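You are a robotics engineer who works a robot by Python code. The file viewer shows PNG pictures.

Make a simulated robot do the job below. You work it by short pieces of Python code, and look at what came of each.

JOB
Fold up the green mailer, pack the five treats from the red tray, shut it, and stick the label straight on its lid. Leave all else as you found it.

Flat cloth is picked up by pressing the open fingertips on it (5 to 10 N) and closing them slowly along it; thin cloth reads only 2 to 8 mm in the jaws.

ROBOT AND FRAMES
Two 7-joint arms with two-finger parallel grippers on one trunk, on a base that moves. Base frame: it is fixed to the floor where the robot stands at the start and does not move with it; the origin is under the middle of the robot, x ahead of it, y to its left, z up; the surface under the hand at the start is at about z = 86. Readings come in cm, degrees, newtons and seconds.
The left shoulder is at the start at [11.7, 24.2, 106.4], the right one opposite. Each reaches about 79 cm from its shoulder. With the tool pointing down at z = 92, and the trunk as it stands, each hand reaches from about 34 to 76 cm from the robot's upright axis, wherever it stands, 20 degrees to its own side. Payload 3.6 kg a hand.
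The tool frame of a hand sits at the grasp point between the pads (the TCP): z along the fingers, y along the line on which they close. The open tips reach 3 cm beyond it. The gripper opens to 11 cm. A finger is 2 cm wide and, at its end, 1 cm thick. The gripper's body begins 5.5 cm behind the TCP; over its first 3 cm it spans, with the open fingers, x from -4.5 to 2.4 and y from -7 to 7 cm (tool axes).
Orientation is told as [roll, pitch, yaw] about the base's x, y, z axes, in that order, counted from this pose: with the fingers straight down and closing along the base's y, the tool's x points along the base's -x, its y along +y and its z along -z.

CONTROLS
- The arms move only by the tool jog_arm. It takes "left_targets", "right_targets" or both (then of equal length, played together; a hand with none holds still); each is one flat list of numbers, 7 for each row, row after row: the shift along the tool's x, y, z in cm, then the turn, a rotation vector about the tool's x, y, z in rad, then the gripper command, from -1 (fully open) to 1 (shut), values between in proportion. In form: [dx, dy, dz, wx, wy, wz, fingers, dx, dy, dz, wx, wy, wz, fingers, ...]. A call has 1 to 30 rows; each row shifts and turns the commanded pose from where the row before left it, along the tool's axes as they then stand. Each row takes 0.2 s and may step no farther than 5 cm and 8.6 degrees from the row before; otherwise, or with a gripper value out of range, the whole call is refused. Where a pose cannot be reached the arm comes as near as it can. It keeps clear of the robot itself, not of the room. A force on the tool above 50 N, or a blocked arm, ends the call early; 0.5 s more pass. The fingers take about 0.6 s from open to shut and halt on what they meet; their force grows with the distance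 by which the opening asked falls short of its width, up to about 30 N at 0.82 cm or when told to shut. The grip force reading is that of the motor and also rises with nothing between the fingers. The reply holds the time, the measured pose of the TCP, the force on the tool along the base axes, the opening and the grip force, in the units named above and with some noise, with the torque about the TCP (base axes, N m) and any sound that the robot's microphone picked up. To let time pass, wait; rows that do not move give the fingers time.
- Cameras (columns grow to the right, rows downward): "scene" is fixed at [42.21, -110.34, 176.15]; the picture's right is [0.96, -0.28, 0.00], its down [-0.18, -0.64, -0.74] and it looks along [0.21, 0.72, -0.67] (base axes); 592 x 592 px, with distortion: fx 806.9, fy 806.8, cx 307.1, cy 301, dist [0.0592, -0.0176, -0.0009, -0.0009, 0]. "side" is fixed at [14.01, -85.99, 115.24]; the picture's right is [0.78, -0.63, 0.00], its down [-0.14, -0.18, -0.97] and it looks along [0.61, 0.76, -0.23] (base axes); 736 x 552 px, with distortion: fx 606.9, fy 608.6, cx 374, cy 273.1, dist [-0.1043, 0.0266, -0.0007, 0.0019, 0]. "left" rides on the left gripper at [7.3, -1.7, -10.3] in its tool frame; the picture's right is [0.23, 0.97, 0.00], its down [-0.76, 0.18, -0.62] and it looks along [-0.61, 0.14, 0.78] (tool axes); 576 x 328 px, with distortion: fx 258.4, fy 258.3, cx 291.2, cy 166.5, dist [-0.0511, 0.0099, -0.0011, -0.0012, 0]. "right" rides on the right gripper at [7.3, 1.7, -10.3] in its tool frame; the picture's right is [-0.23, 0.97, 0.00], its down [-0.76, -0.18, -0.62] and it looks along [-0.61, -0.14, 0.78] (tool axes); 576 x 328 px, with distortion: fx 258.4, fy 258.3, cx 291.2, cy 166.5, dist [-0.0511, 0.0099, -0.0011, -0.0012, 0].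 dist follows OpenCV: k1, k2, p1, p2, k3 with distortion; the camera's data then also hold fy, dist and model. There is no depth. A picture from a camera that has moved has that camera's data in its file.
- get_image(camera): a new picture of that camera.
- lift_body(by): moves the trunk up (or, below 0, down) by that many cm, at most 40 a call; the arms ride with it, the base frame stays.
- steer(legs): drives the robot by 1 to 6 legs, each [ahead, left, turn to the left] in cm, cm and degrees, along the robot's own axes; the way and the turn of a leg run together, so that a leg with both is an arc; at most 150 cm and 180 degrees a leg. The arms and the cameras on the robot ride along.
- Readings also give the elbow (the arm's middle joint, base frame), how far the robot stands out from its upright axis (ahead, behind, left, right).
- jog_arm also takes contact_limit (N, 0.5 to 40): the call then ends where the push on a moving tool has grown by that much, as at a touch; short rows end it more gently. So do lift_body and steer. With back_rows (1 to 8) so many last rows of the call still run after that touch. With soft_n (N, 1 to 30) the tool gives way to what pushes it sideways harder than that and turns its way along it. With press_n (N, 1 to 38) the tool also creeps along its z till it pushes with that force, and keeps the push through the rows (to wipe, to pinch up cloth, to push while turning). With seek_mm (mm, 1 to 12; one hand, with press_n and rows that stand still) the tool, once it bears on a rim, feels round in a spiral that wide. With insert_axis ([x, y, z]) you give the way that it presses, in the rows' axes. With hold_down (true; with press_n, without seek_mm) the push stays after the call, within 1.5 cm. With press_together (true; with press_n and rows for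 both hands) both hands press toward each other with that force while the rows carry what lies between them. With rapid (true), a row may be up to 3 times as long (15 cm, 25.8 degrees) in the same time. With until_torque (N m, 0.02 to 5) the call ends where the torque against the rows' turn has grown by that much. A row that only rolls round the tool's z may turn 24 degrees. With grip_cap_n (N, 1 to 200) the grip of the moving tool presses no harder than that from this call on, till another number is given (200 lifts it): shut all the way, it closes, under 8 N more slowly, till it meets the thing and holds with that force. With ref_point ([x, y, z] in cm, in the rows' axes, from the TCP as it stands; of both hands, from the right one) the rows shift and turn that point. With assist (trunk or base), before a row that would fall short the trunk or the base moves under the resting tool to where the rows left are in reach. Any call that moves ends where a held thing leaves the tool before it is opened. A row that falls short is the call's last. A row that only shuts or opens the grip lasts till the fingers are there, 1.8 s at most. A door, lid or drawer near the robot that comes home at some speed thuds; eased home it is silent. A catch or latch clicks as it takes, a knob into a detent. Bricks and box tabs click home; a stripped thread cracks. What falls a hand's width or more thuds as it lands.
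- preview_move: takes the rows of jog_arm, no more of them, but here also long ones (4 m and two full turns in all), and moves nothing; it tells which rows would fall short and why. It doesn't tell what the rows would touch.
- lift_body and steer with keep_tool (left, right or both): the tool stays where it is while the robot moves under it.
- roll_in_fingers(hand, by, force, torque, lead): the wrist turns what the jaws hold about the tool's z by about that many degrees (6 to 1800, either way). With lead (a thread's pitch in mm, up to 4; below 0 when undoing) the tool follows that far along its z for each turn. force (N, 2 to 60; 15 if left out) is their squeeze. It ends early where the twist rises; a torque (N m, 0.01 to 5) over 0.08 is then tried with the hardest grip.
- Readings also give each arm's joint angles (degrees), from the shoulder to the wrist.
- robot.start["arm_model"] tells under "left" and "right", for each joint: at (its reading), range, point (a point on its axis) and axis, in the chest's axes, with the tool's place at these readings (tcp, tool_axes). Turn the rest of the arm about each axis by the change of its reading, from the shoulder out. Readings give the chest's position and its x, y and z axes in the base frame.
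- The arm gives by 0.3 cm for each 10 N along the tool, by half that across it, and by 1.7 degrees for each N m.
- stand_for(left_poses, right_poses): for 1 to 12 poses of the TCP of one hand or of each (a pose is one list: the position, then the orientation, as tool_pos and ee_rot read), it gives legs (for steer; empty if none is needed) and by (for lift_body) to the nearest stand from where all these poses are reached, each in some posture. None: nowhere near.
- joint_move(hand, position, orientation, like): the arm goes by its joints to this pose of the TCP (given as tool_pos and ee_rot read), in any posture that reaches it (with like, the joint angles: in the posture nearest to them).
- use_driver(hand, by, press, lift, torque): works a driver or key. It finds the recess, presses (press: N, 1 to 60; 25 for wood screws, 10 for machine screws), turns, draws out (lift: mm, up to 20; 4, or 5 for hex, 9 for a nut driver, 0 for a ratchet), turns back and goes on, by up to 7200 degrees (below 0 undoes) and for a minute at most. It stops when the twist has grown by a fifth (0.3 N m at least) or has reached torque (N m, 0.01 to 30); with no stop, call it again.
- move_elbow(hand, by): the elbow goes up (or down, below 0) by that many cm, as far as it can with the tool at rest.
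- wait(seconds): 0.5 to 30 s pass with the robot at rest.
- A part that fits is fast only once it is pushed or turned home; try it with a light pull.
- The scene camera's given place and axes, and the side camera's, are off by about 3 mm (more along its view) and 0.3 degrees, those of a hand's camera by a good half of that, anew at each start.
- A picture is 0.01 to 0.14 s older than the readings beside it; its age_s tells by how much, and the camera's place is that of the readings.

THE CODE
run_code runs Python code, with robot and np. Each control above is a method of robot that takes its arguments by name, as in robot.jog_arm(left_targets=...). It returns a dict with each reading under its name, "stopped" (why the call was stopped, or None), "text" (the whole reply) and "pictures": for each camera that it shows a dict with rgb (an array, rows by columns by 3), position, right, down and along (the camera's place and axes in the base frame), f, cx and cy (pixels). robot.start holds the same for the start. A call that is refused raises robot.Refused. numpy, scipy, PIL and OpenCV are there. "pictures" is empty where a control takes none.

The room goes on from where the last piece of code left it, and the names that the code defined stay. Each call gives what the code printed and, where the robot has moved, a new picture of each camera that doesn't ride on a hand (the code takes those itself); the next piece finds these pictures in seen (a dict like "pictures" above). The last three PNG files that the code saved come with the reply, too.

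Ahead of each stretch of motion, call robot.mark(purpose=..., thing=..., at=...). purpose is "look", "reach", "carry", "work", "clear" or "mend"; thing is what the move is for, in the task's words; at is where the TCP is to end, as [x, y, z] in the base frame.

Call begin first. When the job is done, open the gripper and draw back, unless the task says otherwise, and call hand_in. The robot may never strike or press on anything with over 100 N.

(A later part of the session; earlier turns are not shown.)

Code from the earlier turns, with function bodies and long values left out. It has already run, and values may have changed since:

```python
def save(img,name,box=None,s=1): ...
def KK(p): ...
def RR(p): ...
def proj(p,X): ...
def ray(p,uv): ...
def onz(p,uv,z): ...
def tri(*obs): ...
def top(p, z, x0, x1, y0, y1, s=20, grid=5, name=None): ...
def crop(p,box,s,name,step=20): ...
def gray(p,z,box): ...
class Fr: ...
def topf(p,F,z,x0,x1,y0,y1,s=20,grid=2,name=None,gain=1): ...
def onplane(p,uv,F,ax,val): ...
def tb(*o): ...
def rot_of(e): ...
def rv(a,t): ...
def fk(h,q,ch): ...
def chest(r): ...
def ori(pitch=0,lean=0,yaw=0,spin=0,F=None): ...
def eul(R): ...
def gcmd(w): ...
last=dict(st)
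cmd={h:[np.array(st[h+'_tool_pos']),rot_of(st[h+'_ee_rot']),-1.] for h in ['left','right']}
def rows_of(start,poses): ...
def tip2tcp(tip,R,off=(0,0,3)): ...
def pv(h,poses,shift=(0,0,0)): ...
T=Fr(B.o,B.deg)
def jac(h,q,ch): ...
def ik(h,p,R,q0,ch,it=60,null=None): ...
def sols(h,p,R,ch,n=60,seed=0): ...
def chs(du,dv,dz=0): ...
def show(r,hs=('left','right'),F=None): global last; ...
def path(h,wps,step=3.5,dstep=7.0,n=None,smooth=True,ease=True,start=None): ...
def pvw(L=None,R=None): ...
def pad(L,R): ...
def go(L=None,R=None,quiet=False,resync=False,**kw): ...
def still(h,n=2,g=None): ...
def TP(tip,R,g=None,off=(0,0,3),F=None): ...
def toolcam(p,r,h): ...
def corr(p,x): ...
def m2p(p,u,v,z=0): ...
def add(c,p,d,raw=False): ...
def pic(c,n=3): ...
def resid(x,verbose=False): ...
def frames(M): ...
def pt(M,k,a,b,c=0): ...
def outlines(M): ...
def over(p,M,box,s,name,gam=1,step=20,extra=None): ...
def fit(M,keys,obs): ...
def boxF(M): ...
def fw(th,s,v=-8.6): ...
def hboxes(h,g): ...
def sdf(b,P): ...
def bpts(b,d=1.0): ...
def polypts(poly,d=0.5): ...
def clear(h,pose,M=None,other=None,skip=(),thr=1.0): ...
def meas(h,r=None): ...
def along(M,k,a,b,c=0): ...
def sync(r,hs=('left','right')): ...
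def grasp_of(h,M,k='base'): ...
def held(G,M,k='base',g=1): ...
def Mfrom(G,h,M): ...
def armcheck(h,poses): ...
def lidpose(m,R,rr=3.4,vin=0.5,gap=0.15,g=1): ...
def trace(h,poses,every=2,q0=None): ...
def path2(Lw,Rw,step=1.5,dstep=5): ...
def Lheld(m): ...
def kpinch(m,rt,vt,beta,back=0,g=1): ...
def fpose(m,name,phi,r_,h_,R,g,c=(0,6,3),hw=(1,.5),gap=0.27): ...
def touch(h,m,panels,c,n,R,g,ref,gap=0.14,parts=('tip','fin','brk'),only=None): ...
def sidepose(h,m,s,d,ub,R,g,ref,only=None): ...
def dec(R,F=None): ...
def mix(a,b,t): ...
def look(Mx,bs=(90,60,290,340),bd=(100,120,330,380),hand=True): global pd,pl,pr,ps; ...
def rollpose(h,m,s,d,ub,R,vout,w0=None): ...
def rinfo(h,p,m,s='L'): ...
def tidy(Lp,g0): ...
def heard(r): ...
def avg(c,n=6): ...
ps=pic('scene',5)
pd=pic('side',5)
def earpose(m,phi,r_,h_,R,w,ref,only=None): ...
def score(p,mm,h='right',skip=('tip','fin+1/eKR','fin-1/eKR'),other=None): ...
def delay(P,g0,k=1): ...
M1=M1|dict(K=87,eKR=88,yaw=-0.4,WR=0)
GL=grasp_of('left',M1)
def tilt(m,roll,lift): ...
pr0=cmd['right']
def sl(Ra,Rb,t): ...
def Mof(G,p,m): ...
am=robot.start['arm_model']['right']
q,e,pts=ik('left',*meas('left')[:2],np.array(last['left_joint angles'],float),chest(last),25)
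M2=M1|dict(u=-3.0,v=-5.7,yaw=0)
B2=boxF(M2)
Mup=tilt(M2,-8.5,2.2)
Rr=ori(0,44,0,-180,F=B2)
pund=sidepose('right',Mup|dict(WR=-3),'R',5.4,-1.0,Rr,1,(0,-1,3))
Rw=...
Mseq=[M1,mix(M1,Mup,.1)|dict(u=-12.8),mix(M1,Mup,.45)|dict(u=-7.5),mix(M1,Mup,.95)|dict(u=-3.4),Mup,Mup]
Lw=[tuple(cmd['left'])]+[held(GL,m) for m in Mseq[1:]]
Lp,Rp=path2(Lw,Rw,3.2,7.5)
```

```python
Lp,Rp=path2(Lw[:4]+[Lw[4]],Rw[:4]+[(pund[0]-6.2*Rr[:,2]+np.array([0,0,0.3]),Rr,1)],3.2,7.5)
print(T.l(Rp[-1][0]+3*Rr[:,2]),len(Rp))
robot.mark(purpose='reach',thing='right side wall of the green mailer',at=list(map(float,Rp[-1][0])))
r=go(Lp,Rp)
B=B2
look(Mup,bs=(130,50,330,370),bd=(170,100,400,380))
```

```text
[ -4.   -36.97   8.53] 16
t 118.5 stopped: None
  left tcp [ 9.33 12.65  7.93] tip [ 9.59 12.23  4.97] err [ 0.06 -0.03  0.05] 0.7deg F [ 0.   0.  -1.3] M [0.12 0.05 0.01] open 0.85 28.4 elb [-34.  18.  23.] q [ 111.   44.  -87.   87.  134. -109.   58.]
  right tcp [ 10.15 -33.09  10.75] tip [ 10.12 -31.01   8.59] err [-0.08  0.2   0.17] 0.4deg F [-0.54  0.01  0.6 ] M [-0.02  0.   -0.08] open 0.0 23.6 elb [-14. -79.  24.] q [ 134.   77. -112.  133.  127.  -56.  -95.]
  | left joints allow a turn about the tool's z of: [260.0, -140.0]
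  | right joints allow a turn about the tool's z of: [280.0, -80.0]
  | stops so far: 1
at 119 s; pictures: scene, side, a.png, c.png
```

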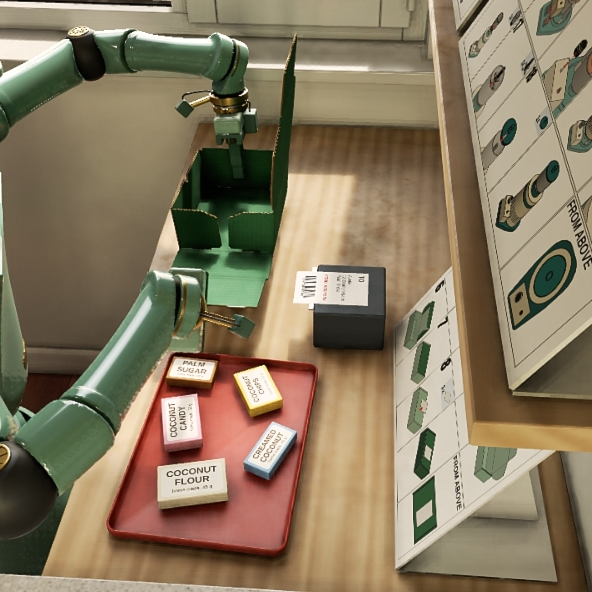

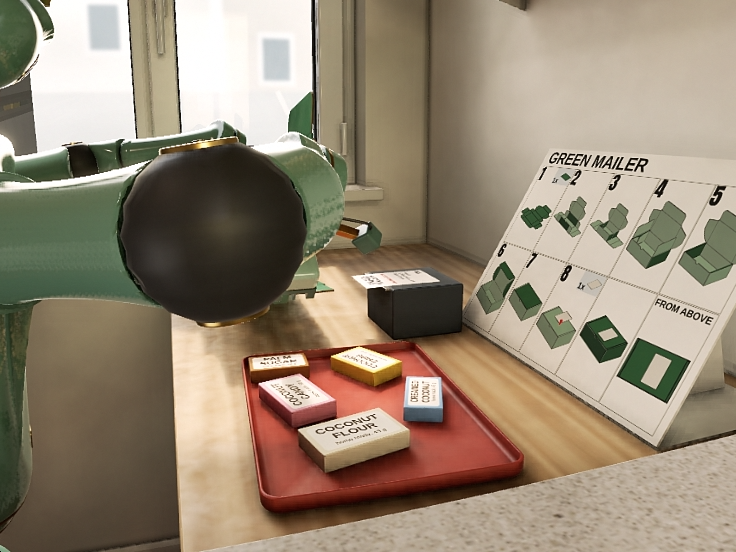

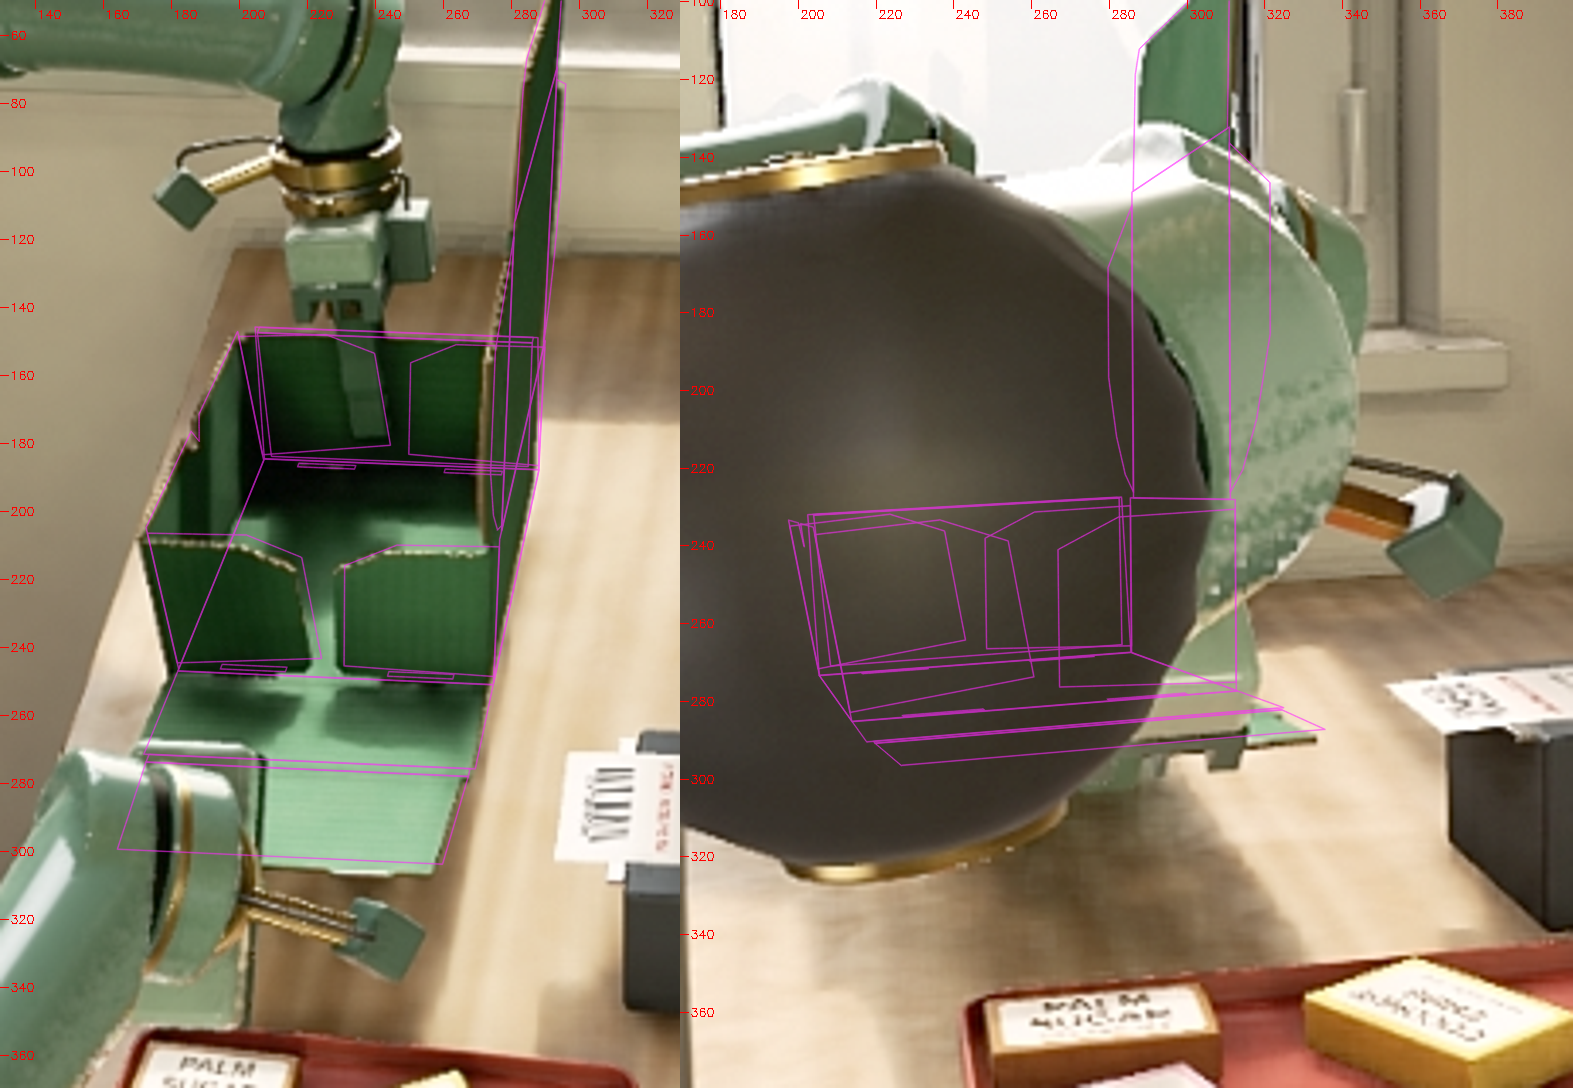

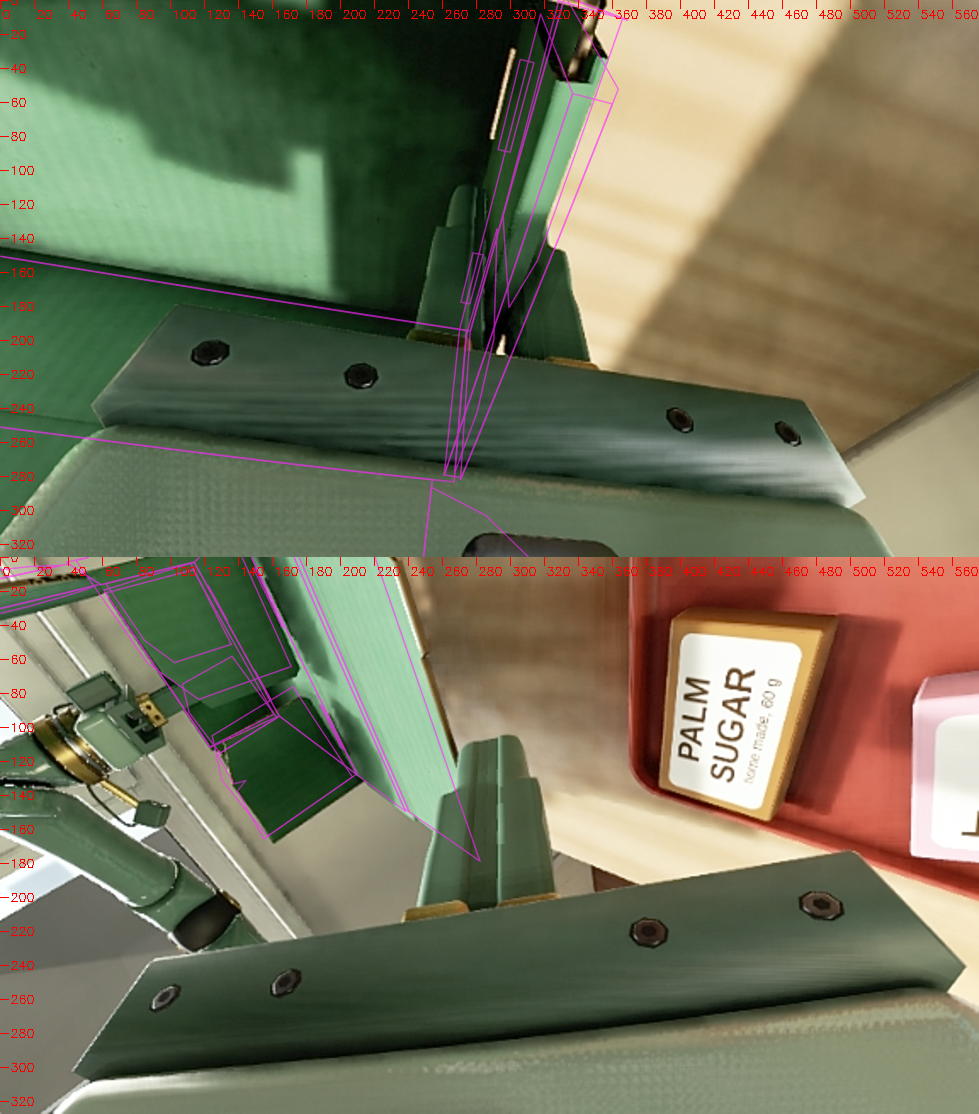

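```python
ps=pic('scene',6); pr=pic('right',4); pd=pic('side',4); PR_palm=pr
crop(dict(rgb=(255*(ps['rgb']/255.)**(1/1.6)).astype(np.uint8)),(160,135,300,315),6.5,'a.png',10)
crop(dict(rgb=(255*(pr['rgb']/255.)**(1/1.6)).astype(np.uint8)),(90,0,290,190),5.5,'b.png',10)
```

```text
at 119 s; pictures: a.png, b.png
```

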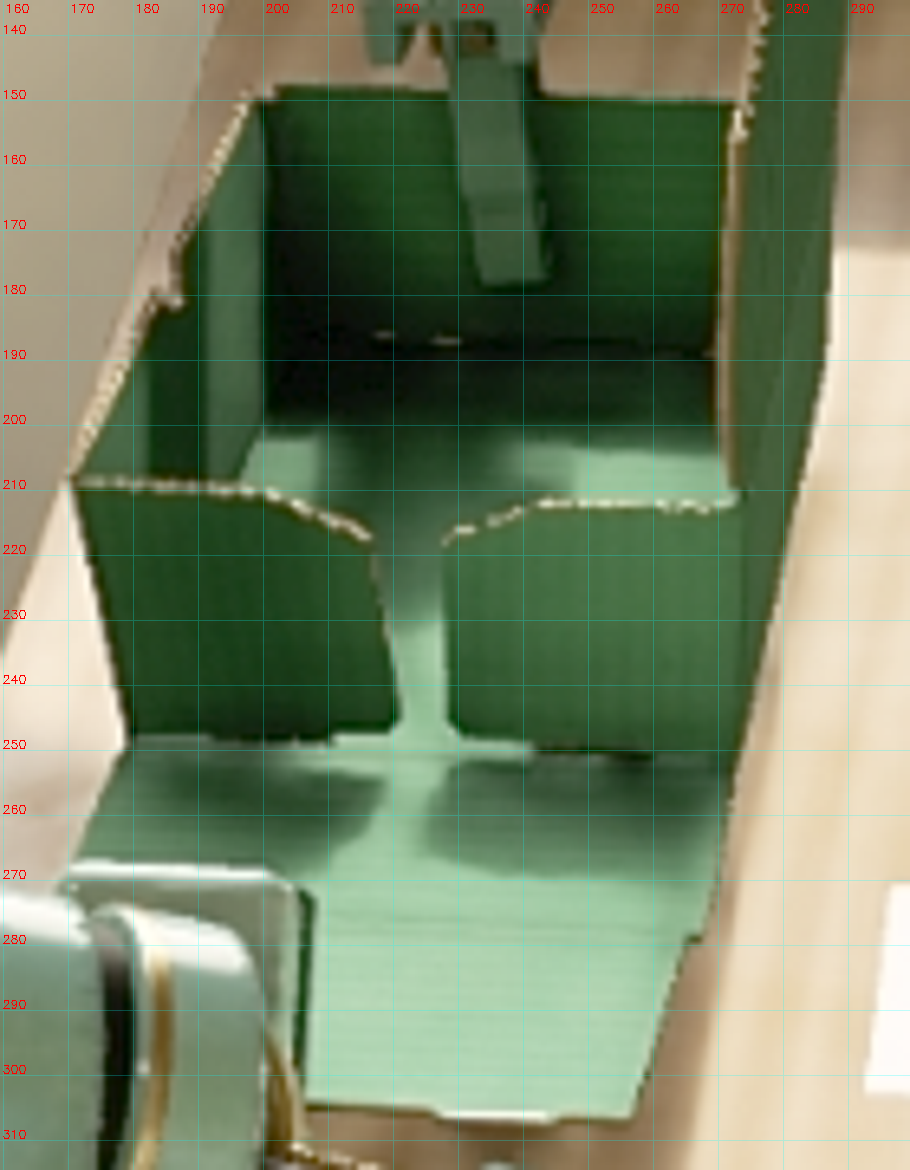

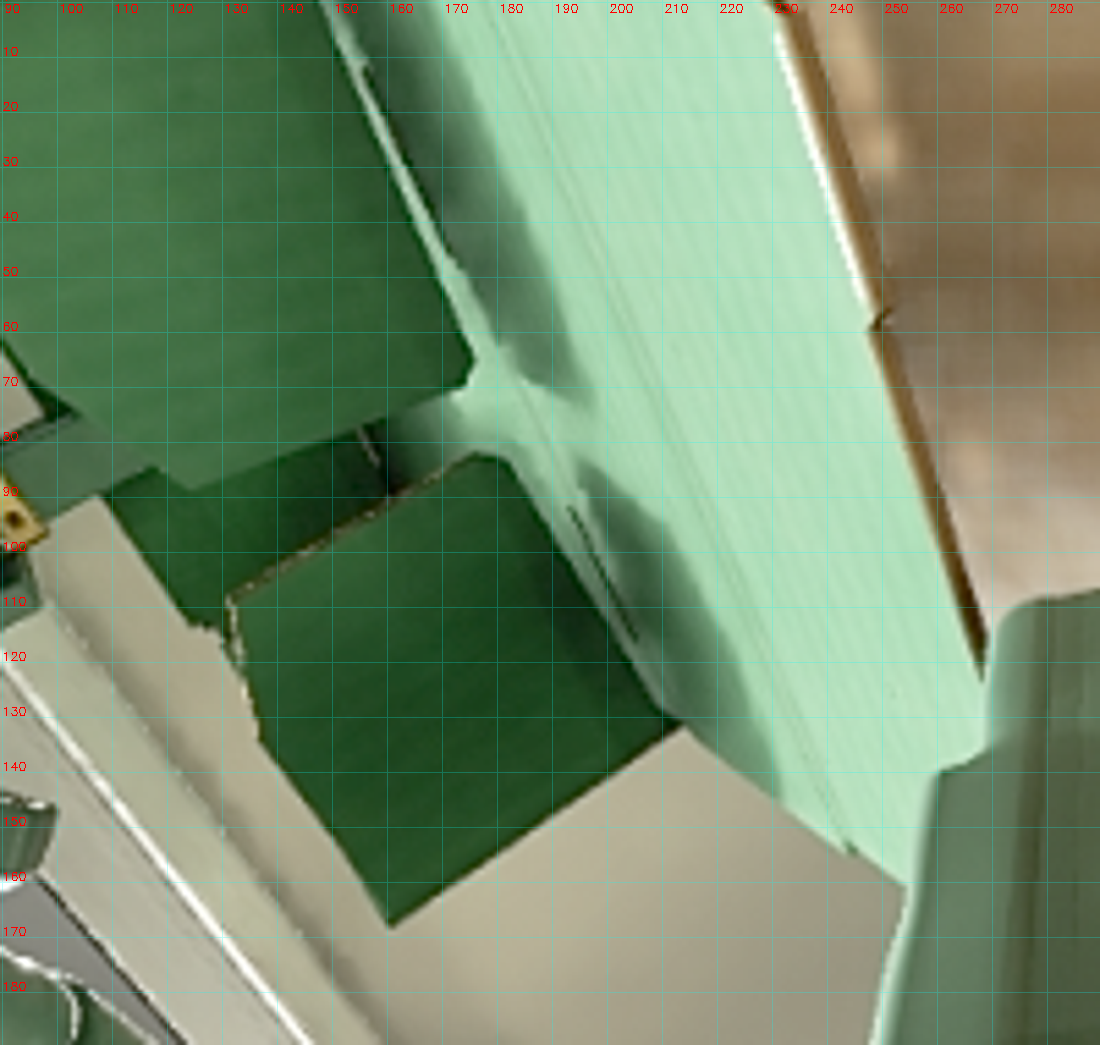

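```python
obs=[(ps,'F',7.8,-12.05,(198.3,149.3)),(ps,'F',7.8,12.05,(170.8,208)),(ps,'base',-7.85,-12.25,(179.3,249.5)),(ps,'base',7.85,-12.25,(271.5,253)),(ps,'WR',7.95,7.85,(267.3,279.3)),(ps,'IR',7.45,7.3,(256.5,306.8)),(ps,'eFR',7.4,-5.9,(216.8,217.8)),(ps,'eKR',7.4,5.9,(227.8,217.8)),
(pr,'base',-7.85,-12.25,(213.5,131.5)),(pr,'eFR',0,-7.5,(160.5,168)),(pr,'WR',7.95,-7.85,(244,155.5)),(pr,'eFR',7.4,-5.9,(131,108.5)),(pr,'eKR',7.4,5.9,(124,89)),(ps,'WL',7.95,7.85,(201.8,148.5))]
Mf=fit(Mup,['u','v','z','yaw','roll','pitch','F','WR','eFR','eKR'],obs)
print(Mup); print(T.l(pt(Mf,'IR',7.45,0)))
look(Mf,bs=(130,50,330,370),bd=(170,100,400,380))
```

```text
{'u': -3.36, 'v': -6.47, 'z': 4.03, 'yaw': -0.13, 'roll': -8.61, 'pitch': -0.4, 'F': 84.73, 'WR': 0.07, 'eFR': 83.48, 'eKR': 88.43} res [-0.5  0.1 -0.8 -0.5 -0.9  0.4 -0.   0.6 -1.4 -0.8 -0.7 -0.1 -1.5  0.5 -0.5  0.6  0.9  0.1 -0.3 -0.8  0.1 -0.9 -0.8 -0.5 -3.3 -0.8 -0.1 -0.3]
{'u': -3.0, 'v': np.float64(-5.565444326183481), 'yaw': 0, 'z': np.float64(4.01066528633773), 'roll': -8.5, 'pitch': 0, 'F': 83, 'K': 87, 'eFR': 86, 'eFL': 90, 'eKL': 90, 'eKR': 88, 'lid': 0, 'dL': 0, 'dR': 0, 'tuck': -1, 'WL': 90, 'SL': 92, 'IL': 88.5, 'WR': 0, 'SR': 0, 'IR': 0}
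[ -3.45 -34.5    8.49]
at 119 s; pictures: a.png, c.png
```

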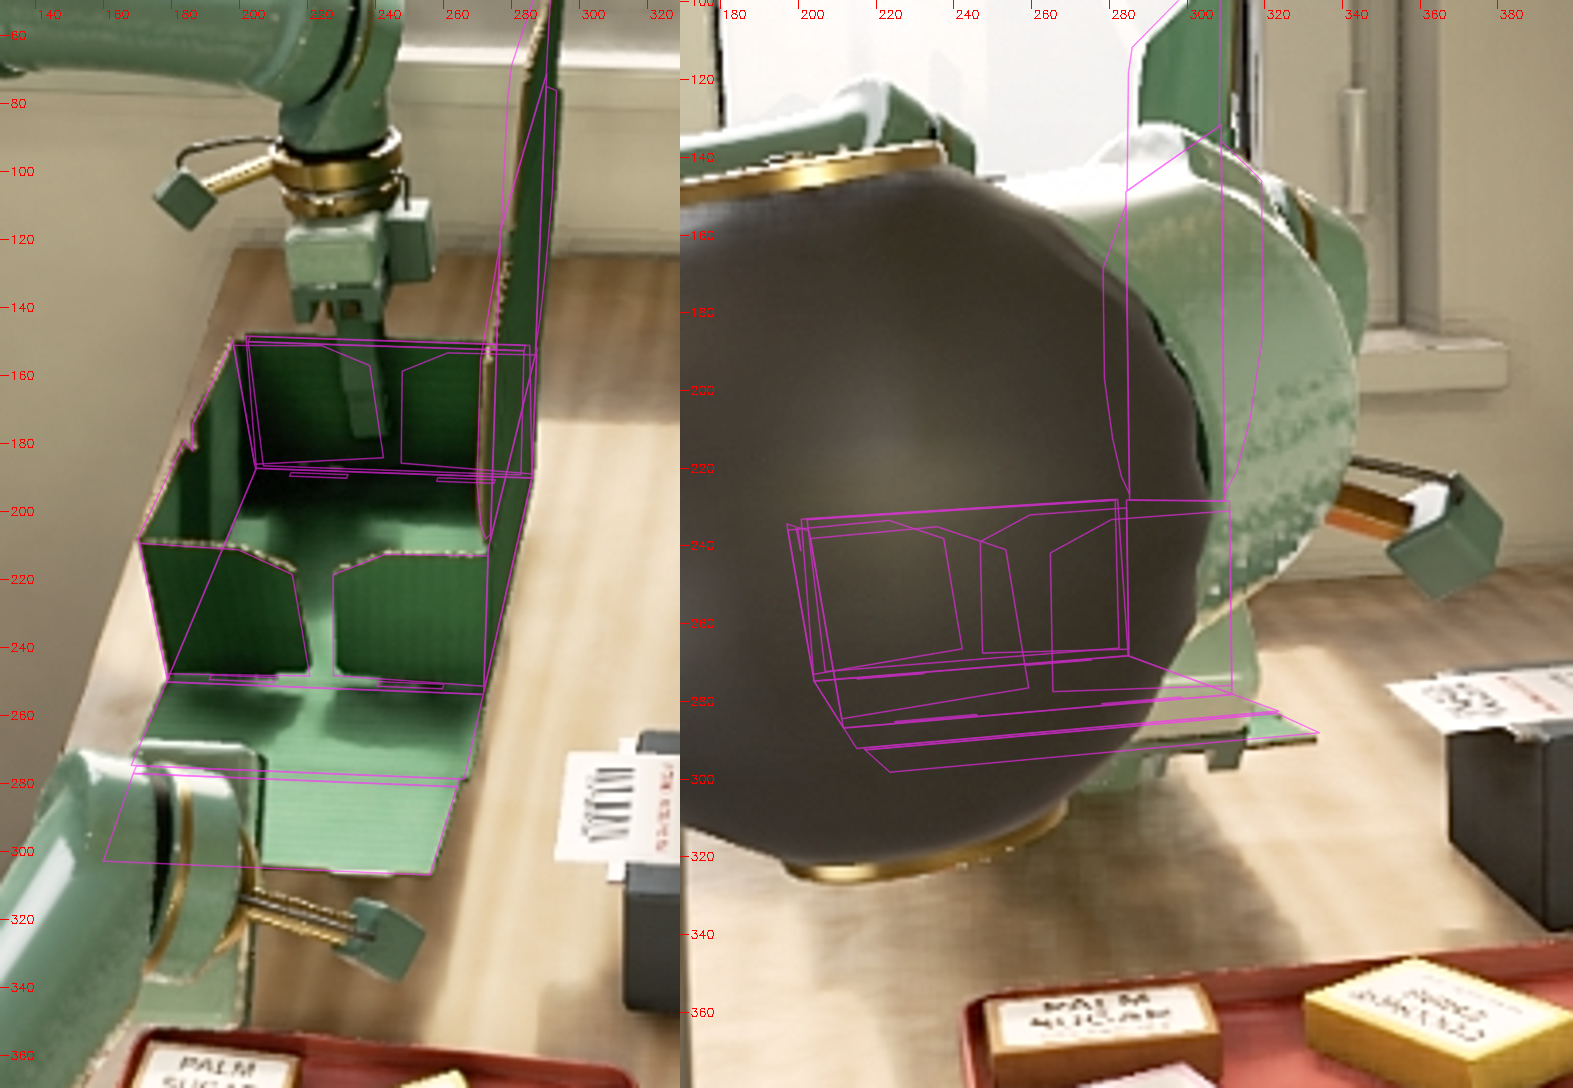

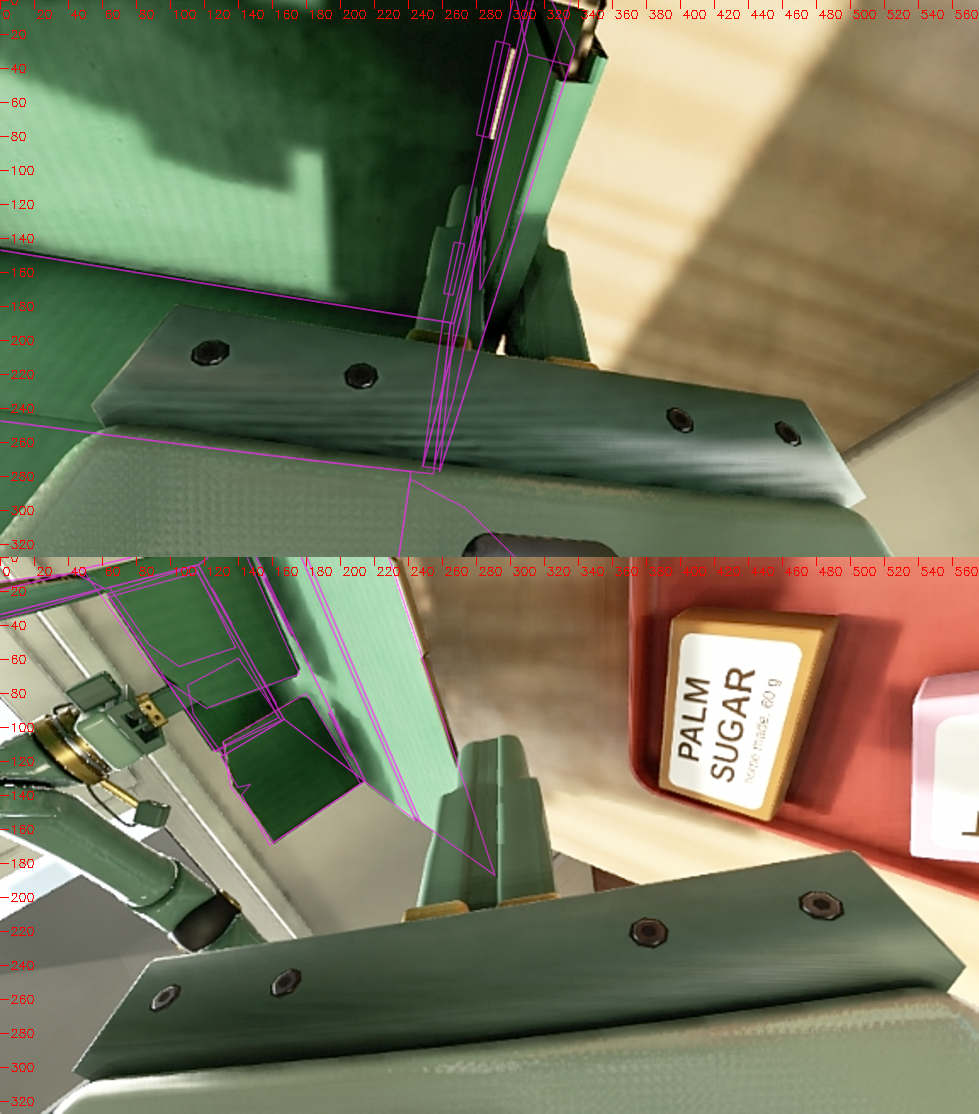

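```python
Mup=Mup|dict(u=-3.3,v=-5.95,F=84.5,eFR=84); M2=M2|dict(u=-3.3,v=-6.08,F=84.5,eFR=84); B=B2=boxF(M2)
GL=grasp_of('left',Mup|dict(roll=-8.4))
Lw=[];Rw=[];Ms=[]
for t,WR,el,ln,pit,ub in [(0,-3,0,44,0,-0.9),(0.35,12,10,43,1,-1.0),(0.8,27,12,42,3,-1.2),(1,42,12,39,6,-1.4),(1,57,12,31,9,-1.6),(1,71,12,22,12,-1.8),(1,82,12,17,14,-1.9),(1,90,13,15,15,-2.0)]:
    mb=mix(Mup,M2|dict(z=-0.1),t); m=mb|dict(WR=WR,SR=el/2,IR=el/2,eFR=90 if WR>80 else 84,eKR=90); Ms.append(m)
    R=ori(pit,ln,0,-180); p=sidepose('right',m,'R',5.5,ub,R,1,(0,-1,3)); Rw.append(p); Lw.append(held(GL,mb))
    print(WR,B.l(p[0]+3*R[:,2]).round(2),clear('right',p,m,Lw[-1],thr=1.8))
planR=[]
for psi,pit,ln,vo in [(26,15,15,12.7),(40,15,15,12.9),(55,15,15,12.9),(70,15,15,12.85),(85,15,15,12.7),(100,15,15,12.6),(120,15,13,12.55),(140,15,9,12.5),(160,15,4,12.5),(178,15,0,12.42)]:
    m=M2|dict(WR=90,SR=psi/2,IR=psi/2,eFR=90,eKR=90); p=rollpose('right',m,'R',5.5,-2.0+max(0,psi-90)/90*1.0,ori(pit,ln,0,-180),vo); planR.append((m,p))
    print(psi,rinfo('right',p,m)[:2],clear('right',p,m,Lw[-1],thr=1.8,skip=('tip','fin')))
Lp,Rp=path2(Lw,Rw,2.2,6); print(len(Lp),pvw(Lp,Rp)[:300]); print(armcheck('right',Rp+[p for m,p in planR])); trace('right',Rp+[p for m,p in planR],4)
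```

```text
-3 [ -0.9  -27.06   3.76] {'tip-1/IR': 1.1, 'fin-1/IR': 0.1}
12 [ -1.   -26.37   7.56] {'tip-1/IR': 0.1, 'fin-1/IR': 0.4, 'tip+1/IR': 1.1, 'fin+1/IR': 1.2}
27 [ -1.2  -24.99   7.96] {'tip-1/IR': 0.1, 'fin-1/IR': 0.5, 'tip+1/IR': 1.1, 'fin+1/IR': 1.2}
42 [ -1.4  -22.83   9.52] {'tip-1/IR': 0.1, 'fin-1/IR': 0.4, 'tip+1/IR': 1.1, 'fin+1/IR': 1.3}
57 [ -1.6  -19.95  11.82] {'tip-1/IR': 0.1, 'fin-1/IR': 0.4, 'tip+1/IR': 1.1, 'fin+1/IR': 1.5}
71 [ -1.8  -16.83  13.25] {'tip-1/IR': 0.1, 'fin-1/IR': 0.4, 'tip+1/IR': 1.1, 'fin+1/IR': 1.7}
82 [ -1.9  -14.19  13.78] {'tip-1/IR': 0.1, 'fin-1/IR': 0.4, 'tip+1/IR': 1.0}
90 [ -2.   -12.13  13.8 ] {'tip-1/IR': 0.1, 'fin-1/IR': 0.6, 'tip+1/IR': 0.9}
26 ('w 1.91', [array([ -2.  , -10.93,  13.55]), array([ -2.  , -12.77,  13.06])]) {}
40 ('w 3.37', [array([-2.  , -9.71, 12.89]), array([ -2.  , -12.97,  12.02])]) {}
55 ('w 4.51', [array([-2.  , -8.61, 11.88]), array([ -2.  , -12.97,  10.71])]) {}
70 ('w 5.55', [array([-2.  , -7.56, 10.7 ]), array([ -2.  , -12.92,   9.27])]) {}
85 ('w 6.66', [array([-2.  , -6.33,  9.44]), array([ -2.  , -12.77,   7.71])]) {}
100 ('w 6.66', [array([-1.89, -6.23,  7.91]), array([ -1.89, -12.67,   6.19])]) {}
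120 ('w 6.05', [array([-1.67, -6.72,  5.94]), array([ -1.67, -12.61,   4.57])]) {}
140 ('w 4.75', [array([-1.44, -7.85,  4.25]), array([ -1.44, -12.54,   3.51])]) {}
160 ('w 3.04', [array([-1.22, -9.48,  3.08]), array([ -1.22, -12.52,   2.86])]) {'brk+1/WR': 1.7, 'brk+1/SR': 1.7}
178 ('w 1.21', [array([ -1.02, -11.21,   2.57]), array([ -1.02, -12.42,   2.57])]) {'brk+1/eFR': 1.7, 'brk-1/WR': 1.8, 'brk+1/WR': 1.3, 'brk-1/SR': 1.3, 'brk+1/SR': 1.2, 'brk-1/IR': 1.3, 'brk+1/IR': 1.6}
14 every row is in reach
right elbow [-13. -79.  24.]..[ -8. -44.  41.] clear (13.7, 'table') ikerr 0.000 q [ 140.    1. -121.   99.  129.  -74.  -53.]
0 [-13. -79.  24.] [ 131.   75. -114.  133.  122.  -51.  -95.] 0.0
4 [-11. -76.  26.] [ 133.   67. -114.  133.  116.  -48.  -86.] 0.0
8 [ -8. -66.  35.] [ 144.   44. -113.  128.  114.  -57.  -59.] 0.0
12 [-10. -53.  41.] [ 150.   18. -113.  109.  130.  -71.  -54.] 0.0
16 [ -9. -50.  40.] [ 147.   12. -114.  106.  127.  -69.  -52.] 0.0
20 [ -8. -47.  38.] [ 142.    7. -118.  105.  119.  -64.  -49.] 0.0
23 [ -9. -44.  37.] [ 140.    1. -121.   99.  129.  -74.  -53.] 0.0
at 119 s; pictures: scene, side
```

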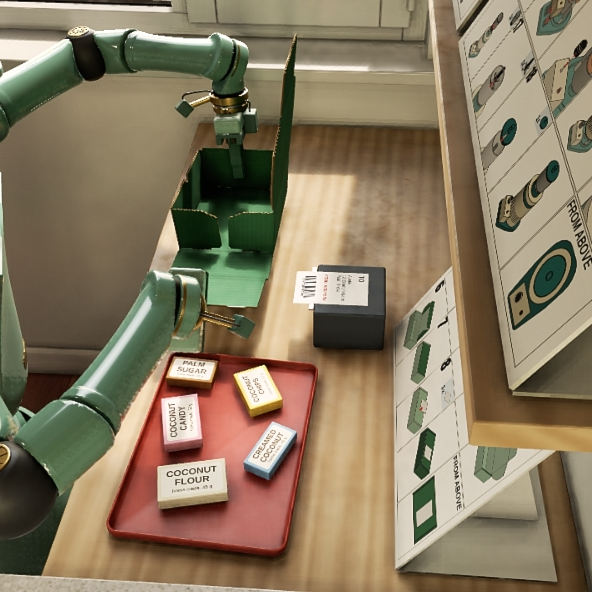

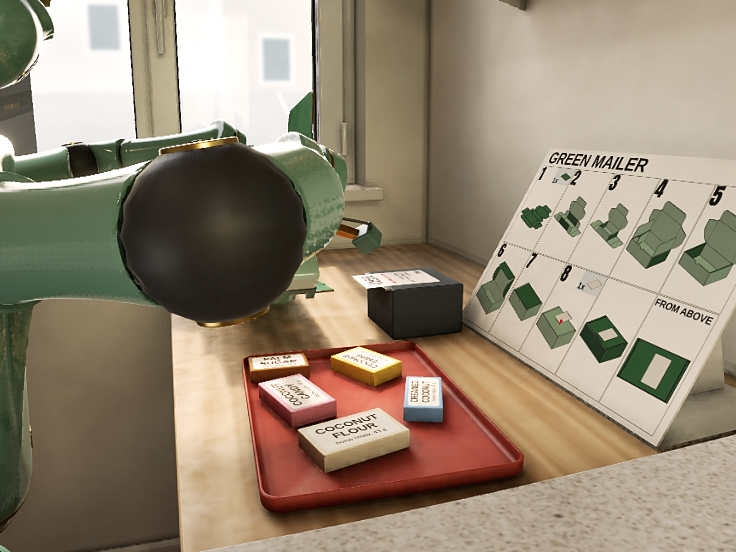

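```python
Rw[0]=(Rw[0][0]+np.array([0,0,0.6]),Rw[0][1],1)
Lp,Rp=path2(Lw[:6],Rw[:6],2.0,6)
robot.mark(purpose='work',thing='right side wall of the green mailer',at=list(map(float,Rp[-1][0])))
r=go(Lp,Rp)
look(Ms[5],bs=(140,50,340,330),bd=(170,100,400,380))
```

```text
t 121.8 stopped: None
  left tcp [-1.38 11.9   5.82] tip [-1.12 11.91  2.83] err [-0.1  -0.23  0.17] 0.7deg F [-1.13  0.76  2.  ] M [-0.14  0.04 -0.15] open 0.85 29.1 elb [-33.  17.  22.] q [ 111.   42.  -90.   91.  126. -109.   63.]
  right tcp [ -2.38 -17.75  15.98] tip [ -1.77 -16.65  13.25] err [0.04 0.18 0.01] 0.4deg F [ 0.39 -0.49 -0.3 ] M [-0.05 -0.02 -0.01] open 0.0 23.8 elb [ -9. -59.  40.] q [ 151.   29. -114.  119.  125.  -64.  -56.]
  | left joints allow a turn about the tool's z of: [260.0, -140.0]
  | right joints allow a turn about the tool's z of: [250.0, -170.0]
  | stops so far: 1
at 122 s; pictures: scene, side, a.png, c.png
```

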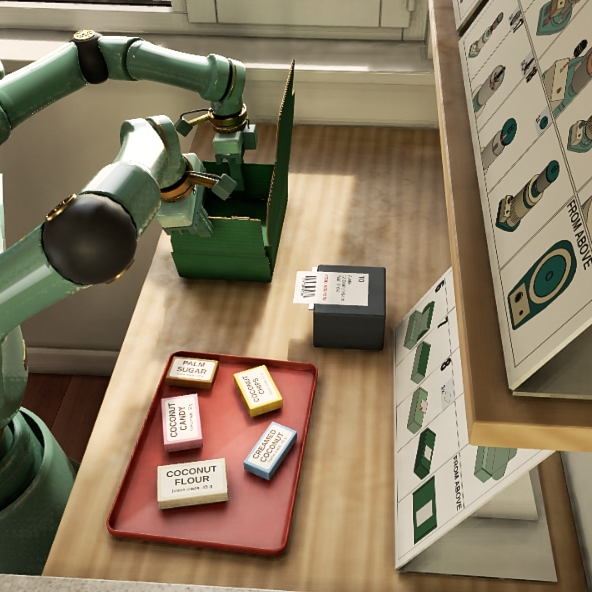

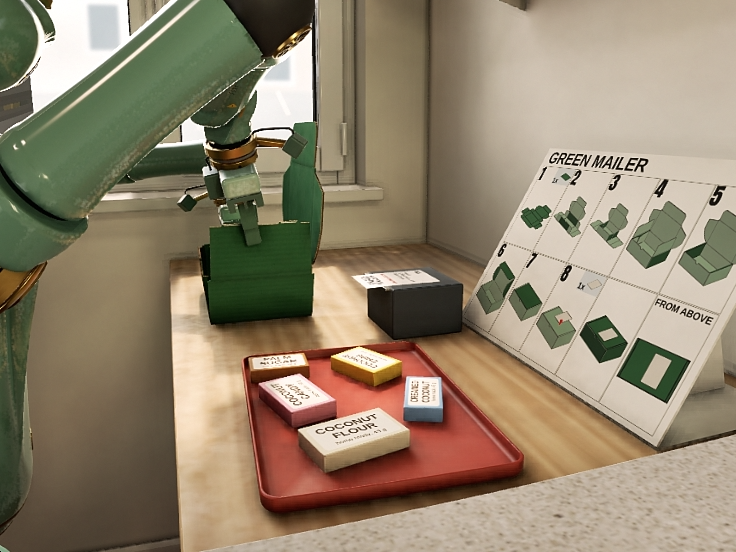

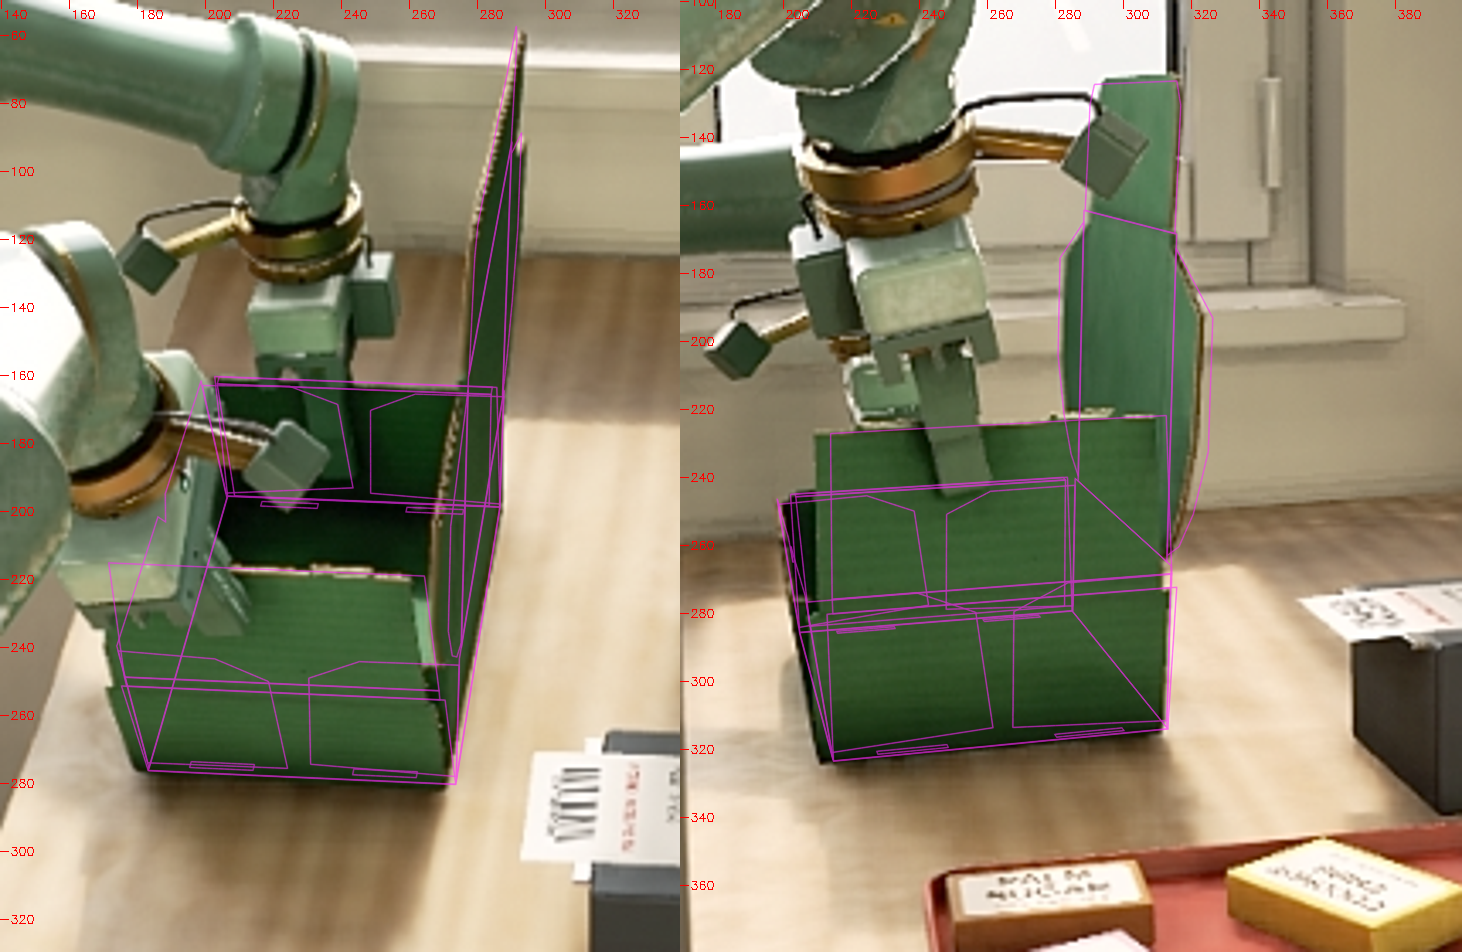

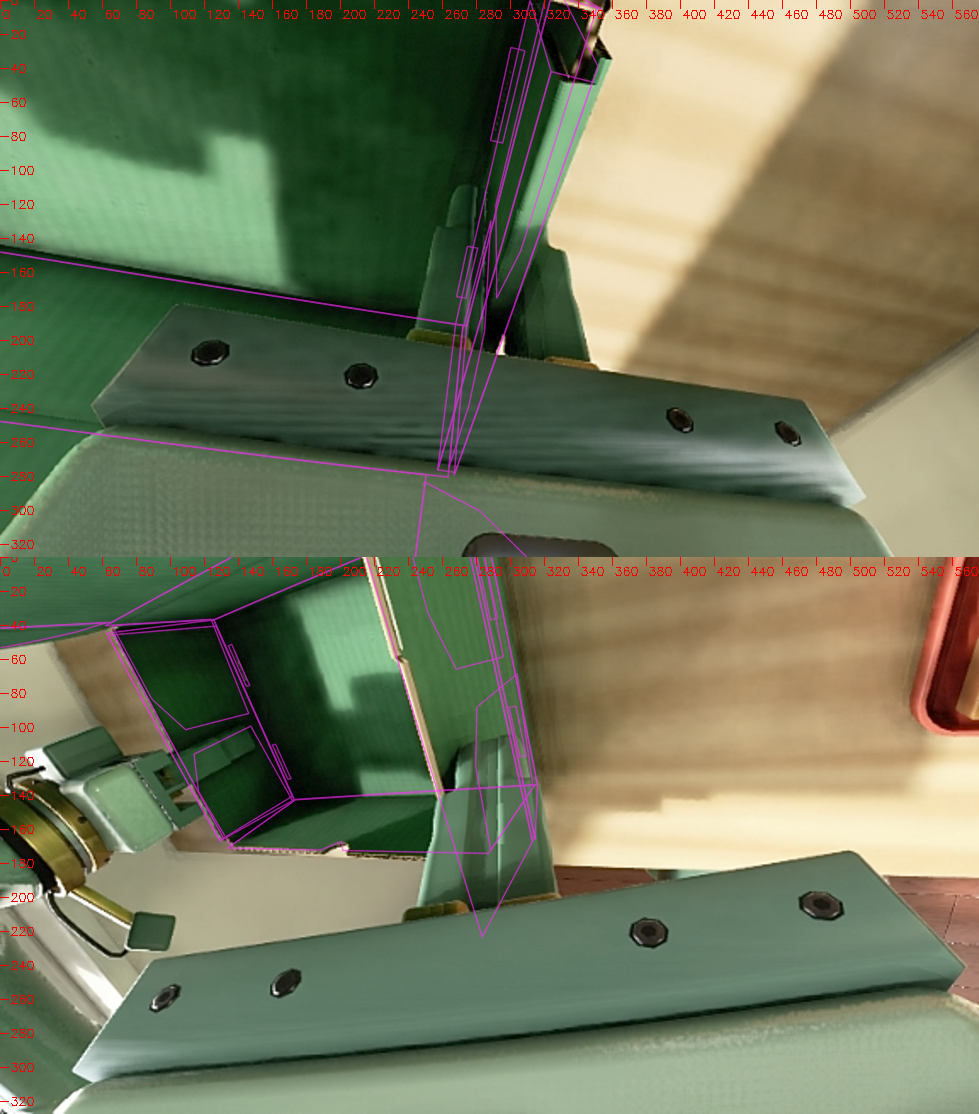

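```python
M2=M2|dict(u=-3.55,v=-6.25,yaw=-1.0); B=B2=boxF(M2)
W=[]
for WR,el,ln,pit,ub in [(82,12,17,14,-1.7),(90,14,15,15,-1.8)]:
    m=M2|dict(WR=WR,SR=el/2,IR=el/2); W.append(sidepose('right',m,'R',5.5,ub,ori(pit,ln,0,-180),1,(0,-1,3)))
planR=[]
for psi,ln,vo in [(27,15,12.7),(40,15,12.9),(53,15,12.9),(66,15,12.9),(79,15,12.8),(92,15,12.7),(106,14,12.6),(120,13,12.55),(132,11,12.55),(143,8,12.55),(152,6,12.55),(161,4,12.5),(170,2,12.45),(178,0,12.4)]:
    m=M2|dict(WR=90,SR=psi/2,IR=psi/2,eFR=90,eKR=90); p=rollpose('right',m,'R',5.5,-1.8+max(0,psi-90)/90*0.8,ori(15,ln,0,-180),vo); planR.append((m,p))
Rp=path('right',W,n=3,ease=False)+[p for m,p in planR[:8]]
Rp=tidy(Rp,1.0); Rp[-1]=(Rp[-1][0],Rp[-1][1],gcmd(6.25)); Rp=tidy(Rp,1.0); print([round((1-g)*5.5,2) for _,_,g in Rp])
robot.mark(purpose='work',thing='right inner panel of the green mailer',at=list(map(float,Rp[-1][0])))
r=go(None,Rp); show(r,('left',))
look(planR[7][0],bs=(140,50,340,330),bd=(170,100,400,380))
```

```text
[0.0, 0.0, 0.0, 2.0, 3.37, 4.38, 5.2, 6.32, 6.76, 6.76, 6.25]
t 124.4 stopped: None
  right tcp [ -2.29 -10.24   8.1 ] tip [-1.53 -9.59  5.27] err [0.02 0.07 0.02] 0.4deg F [-0.52 -0.31  2.3 ] M [0.05 0.01 0.04] open 6.29 0.1 elb [ -9. -47.  38.] q [ 143.    7. -119.  106.  120.  -63.  -48.]
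  | right joints allow a turn about the tool's z of: [260.0, -140.0]
  | stops so far: 1
t 124.4 stopped: None
  left tcp [-1.33 12.05  5.82] tip [-1.07 12.06  2.83] err [-0.08 -0.24  0.17] 0.5deg F [0.16 0.7  0.9 ] M [-0.05 -0.23 -0.07] open 0.85 28.5 elb [-33.  17.  23.] q [ 111.   42.  -90.   91.  126. -109.   63.]
  | right joints allow a turn about the tool's z of: [260.0, -140.0]
  | stops so far: 1
at 124 s; pictures: scene, side, a.png, c.png
```

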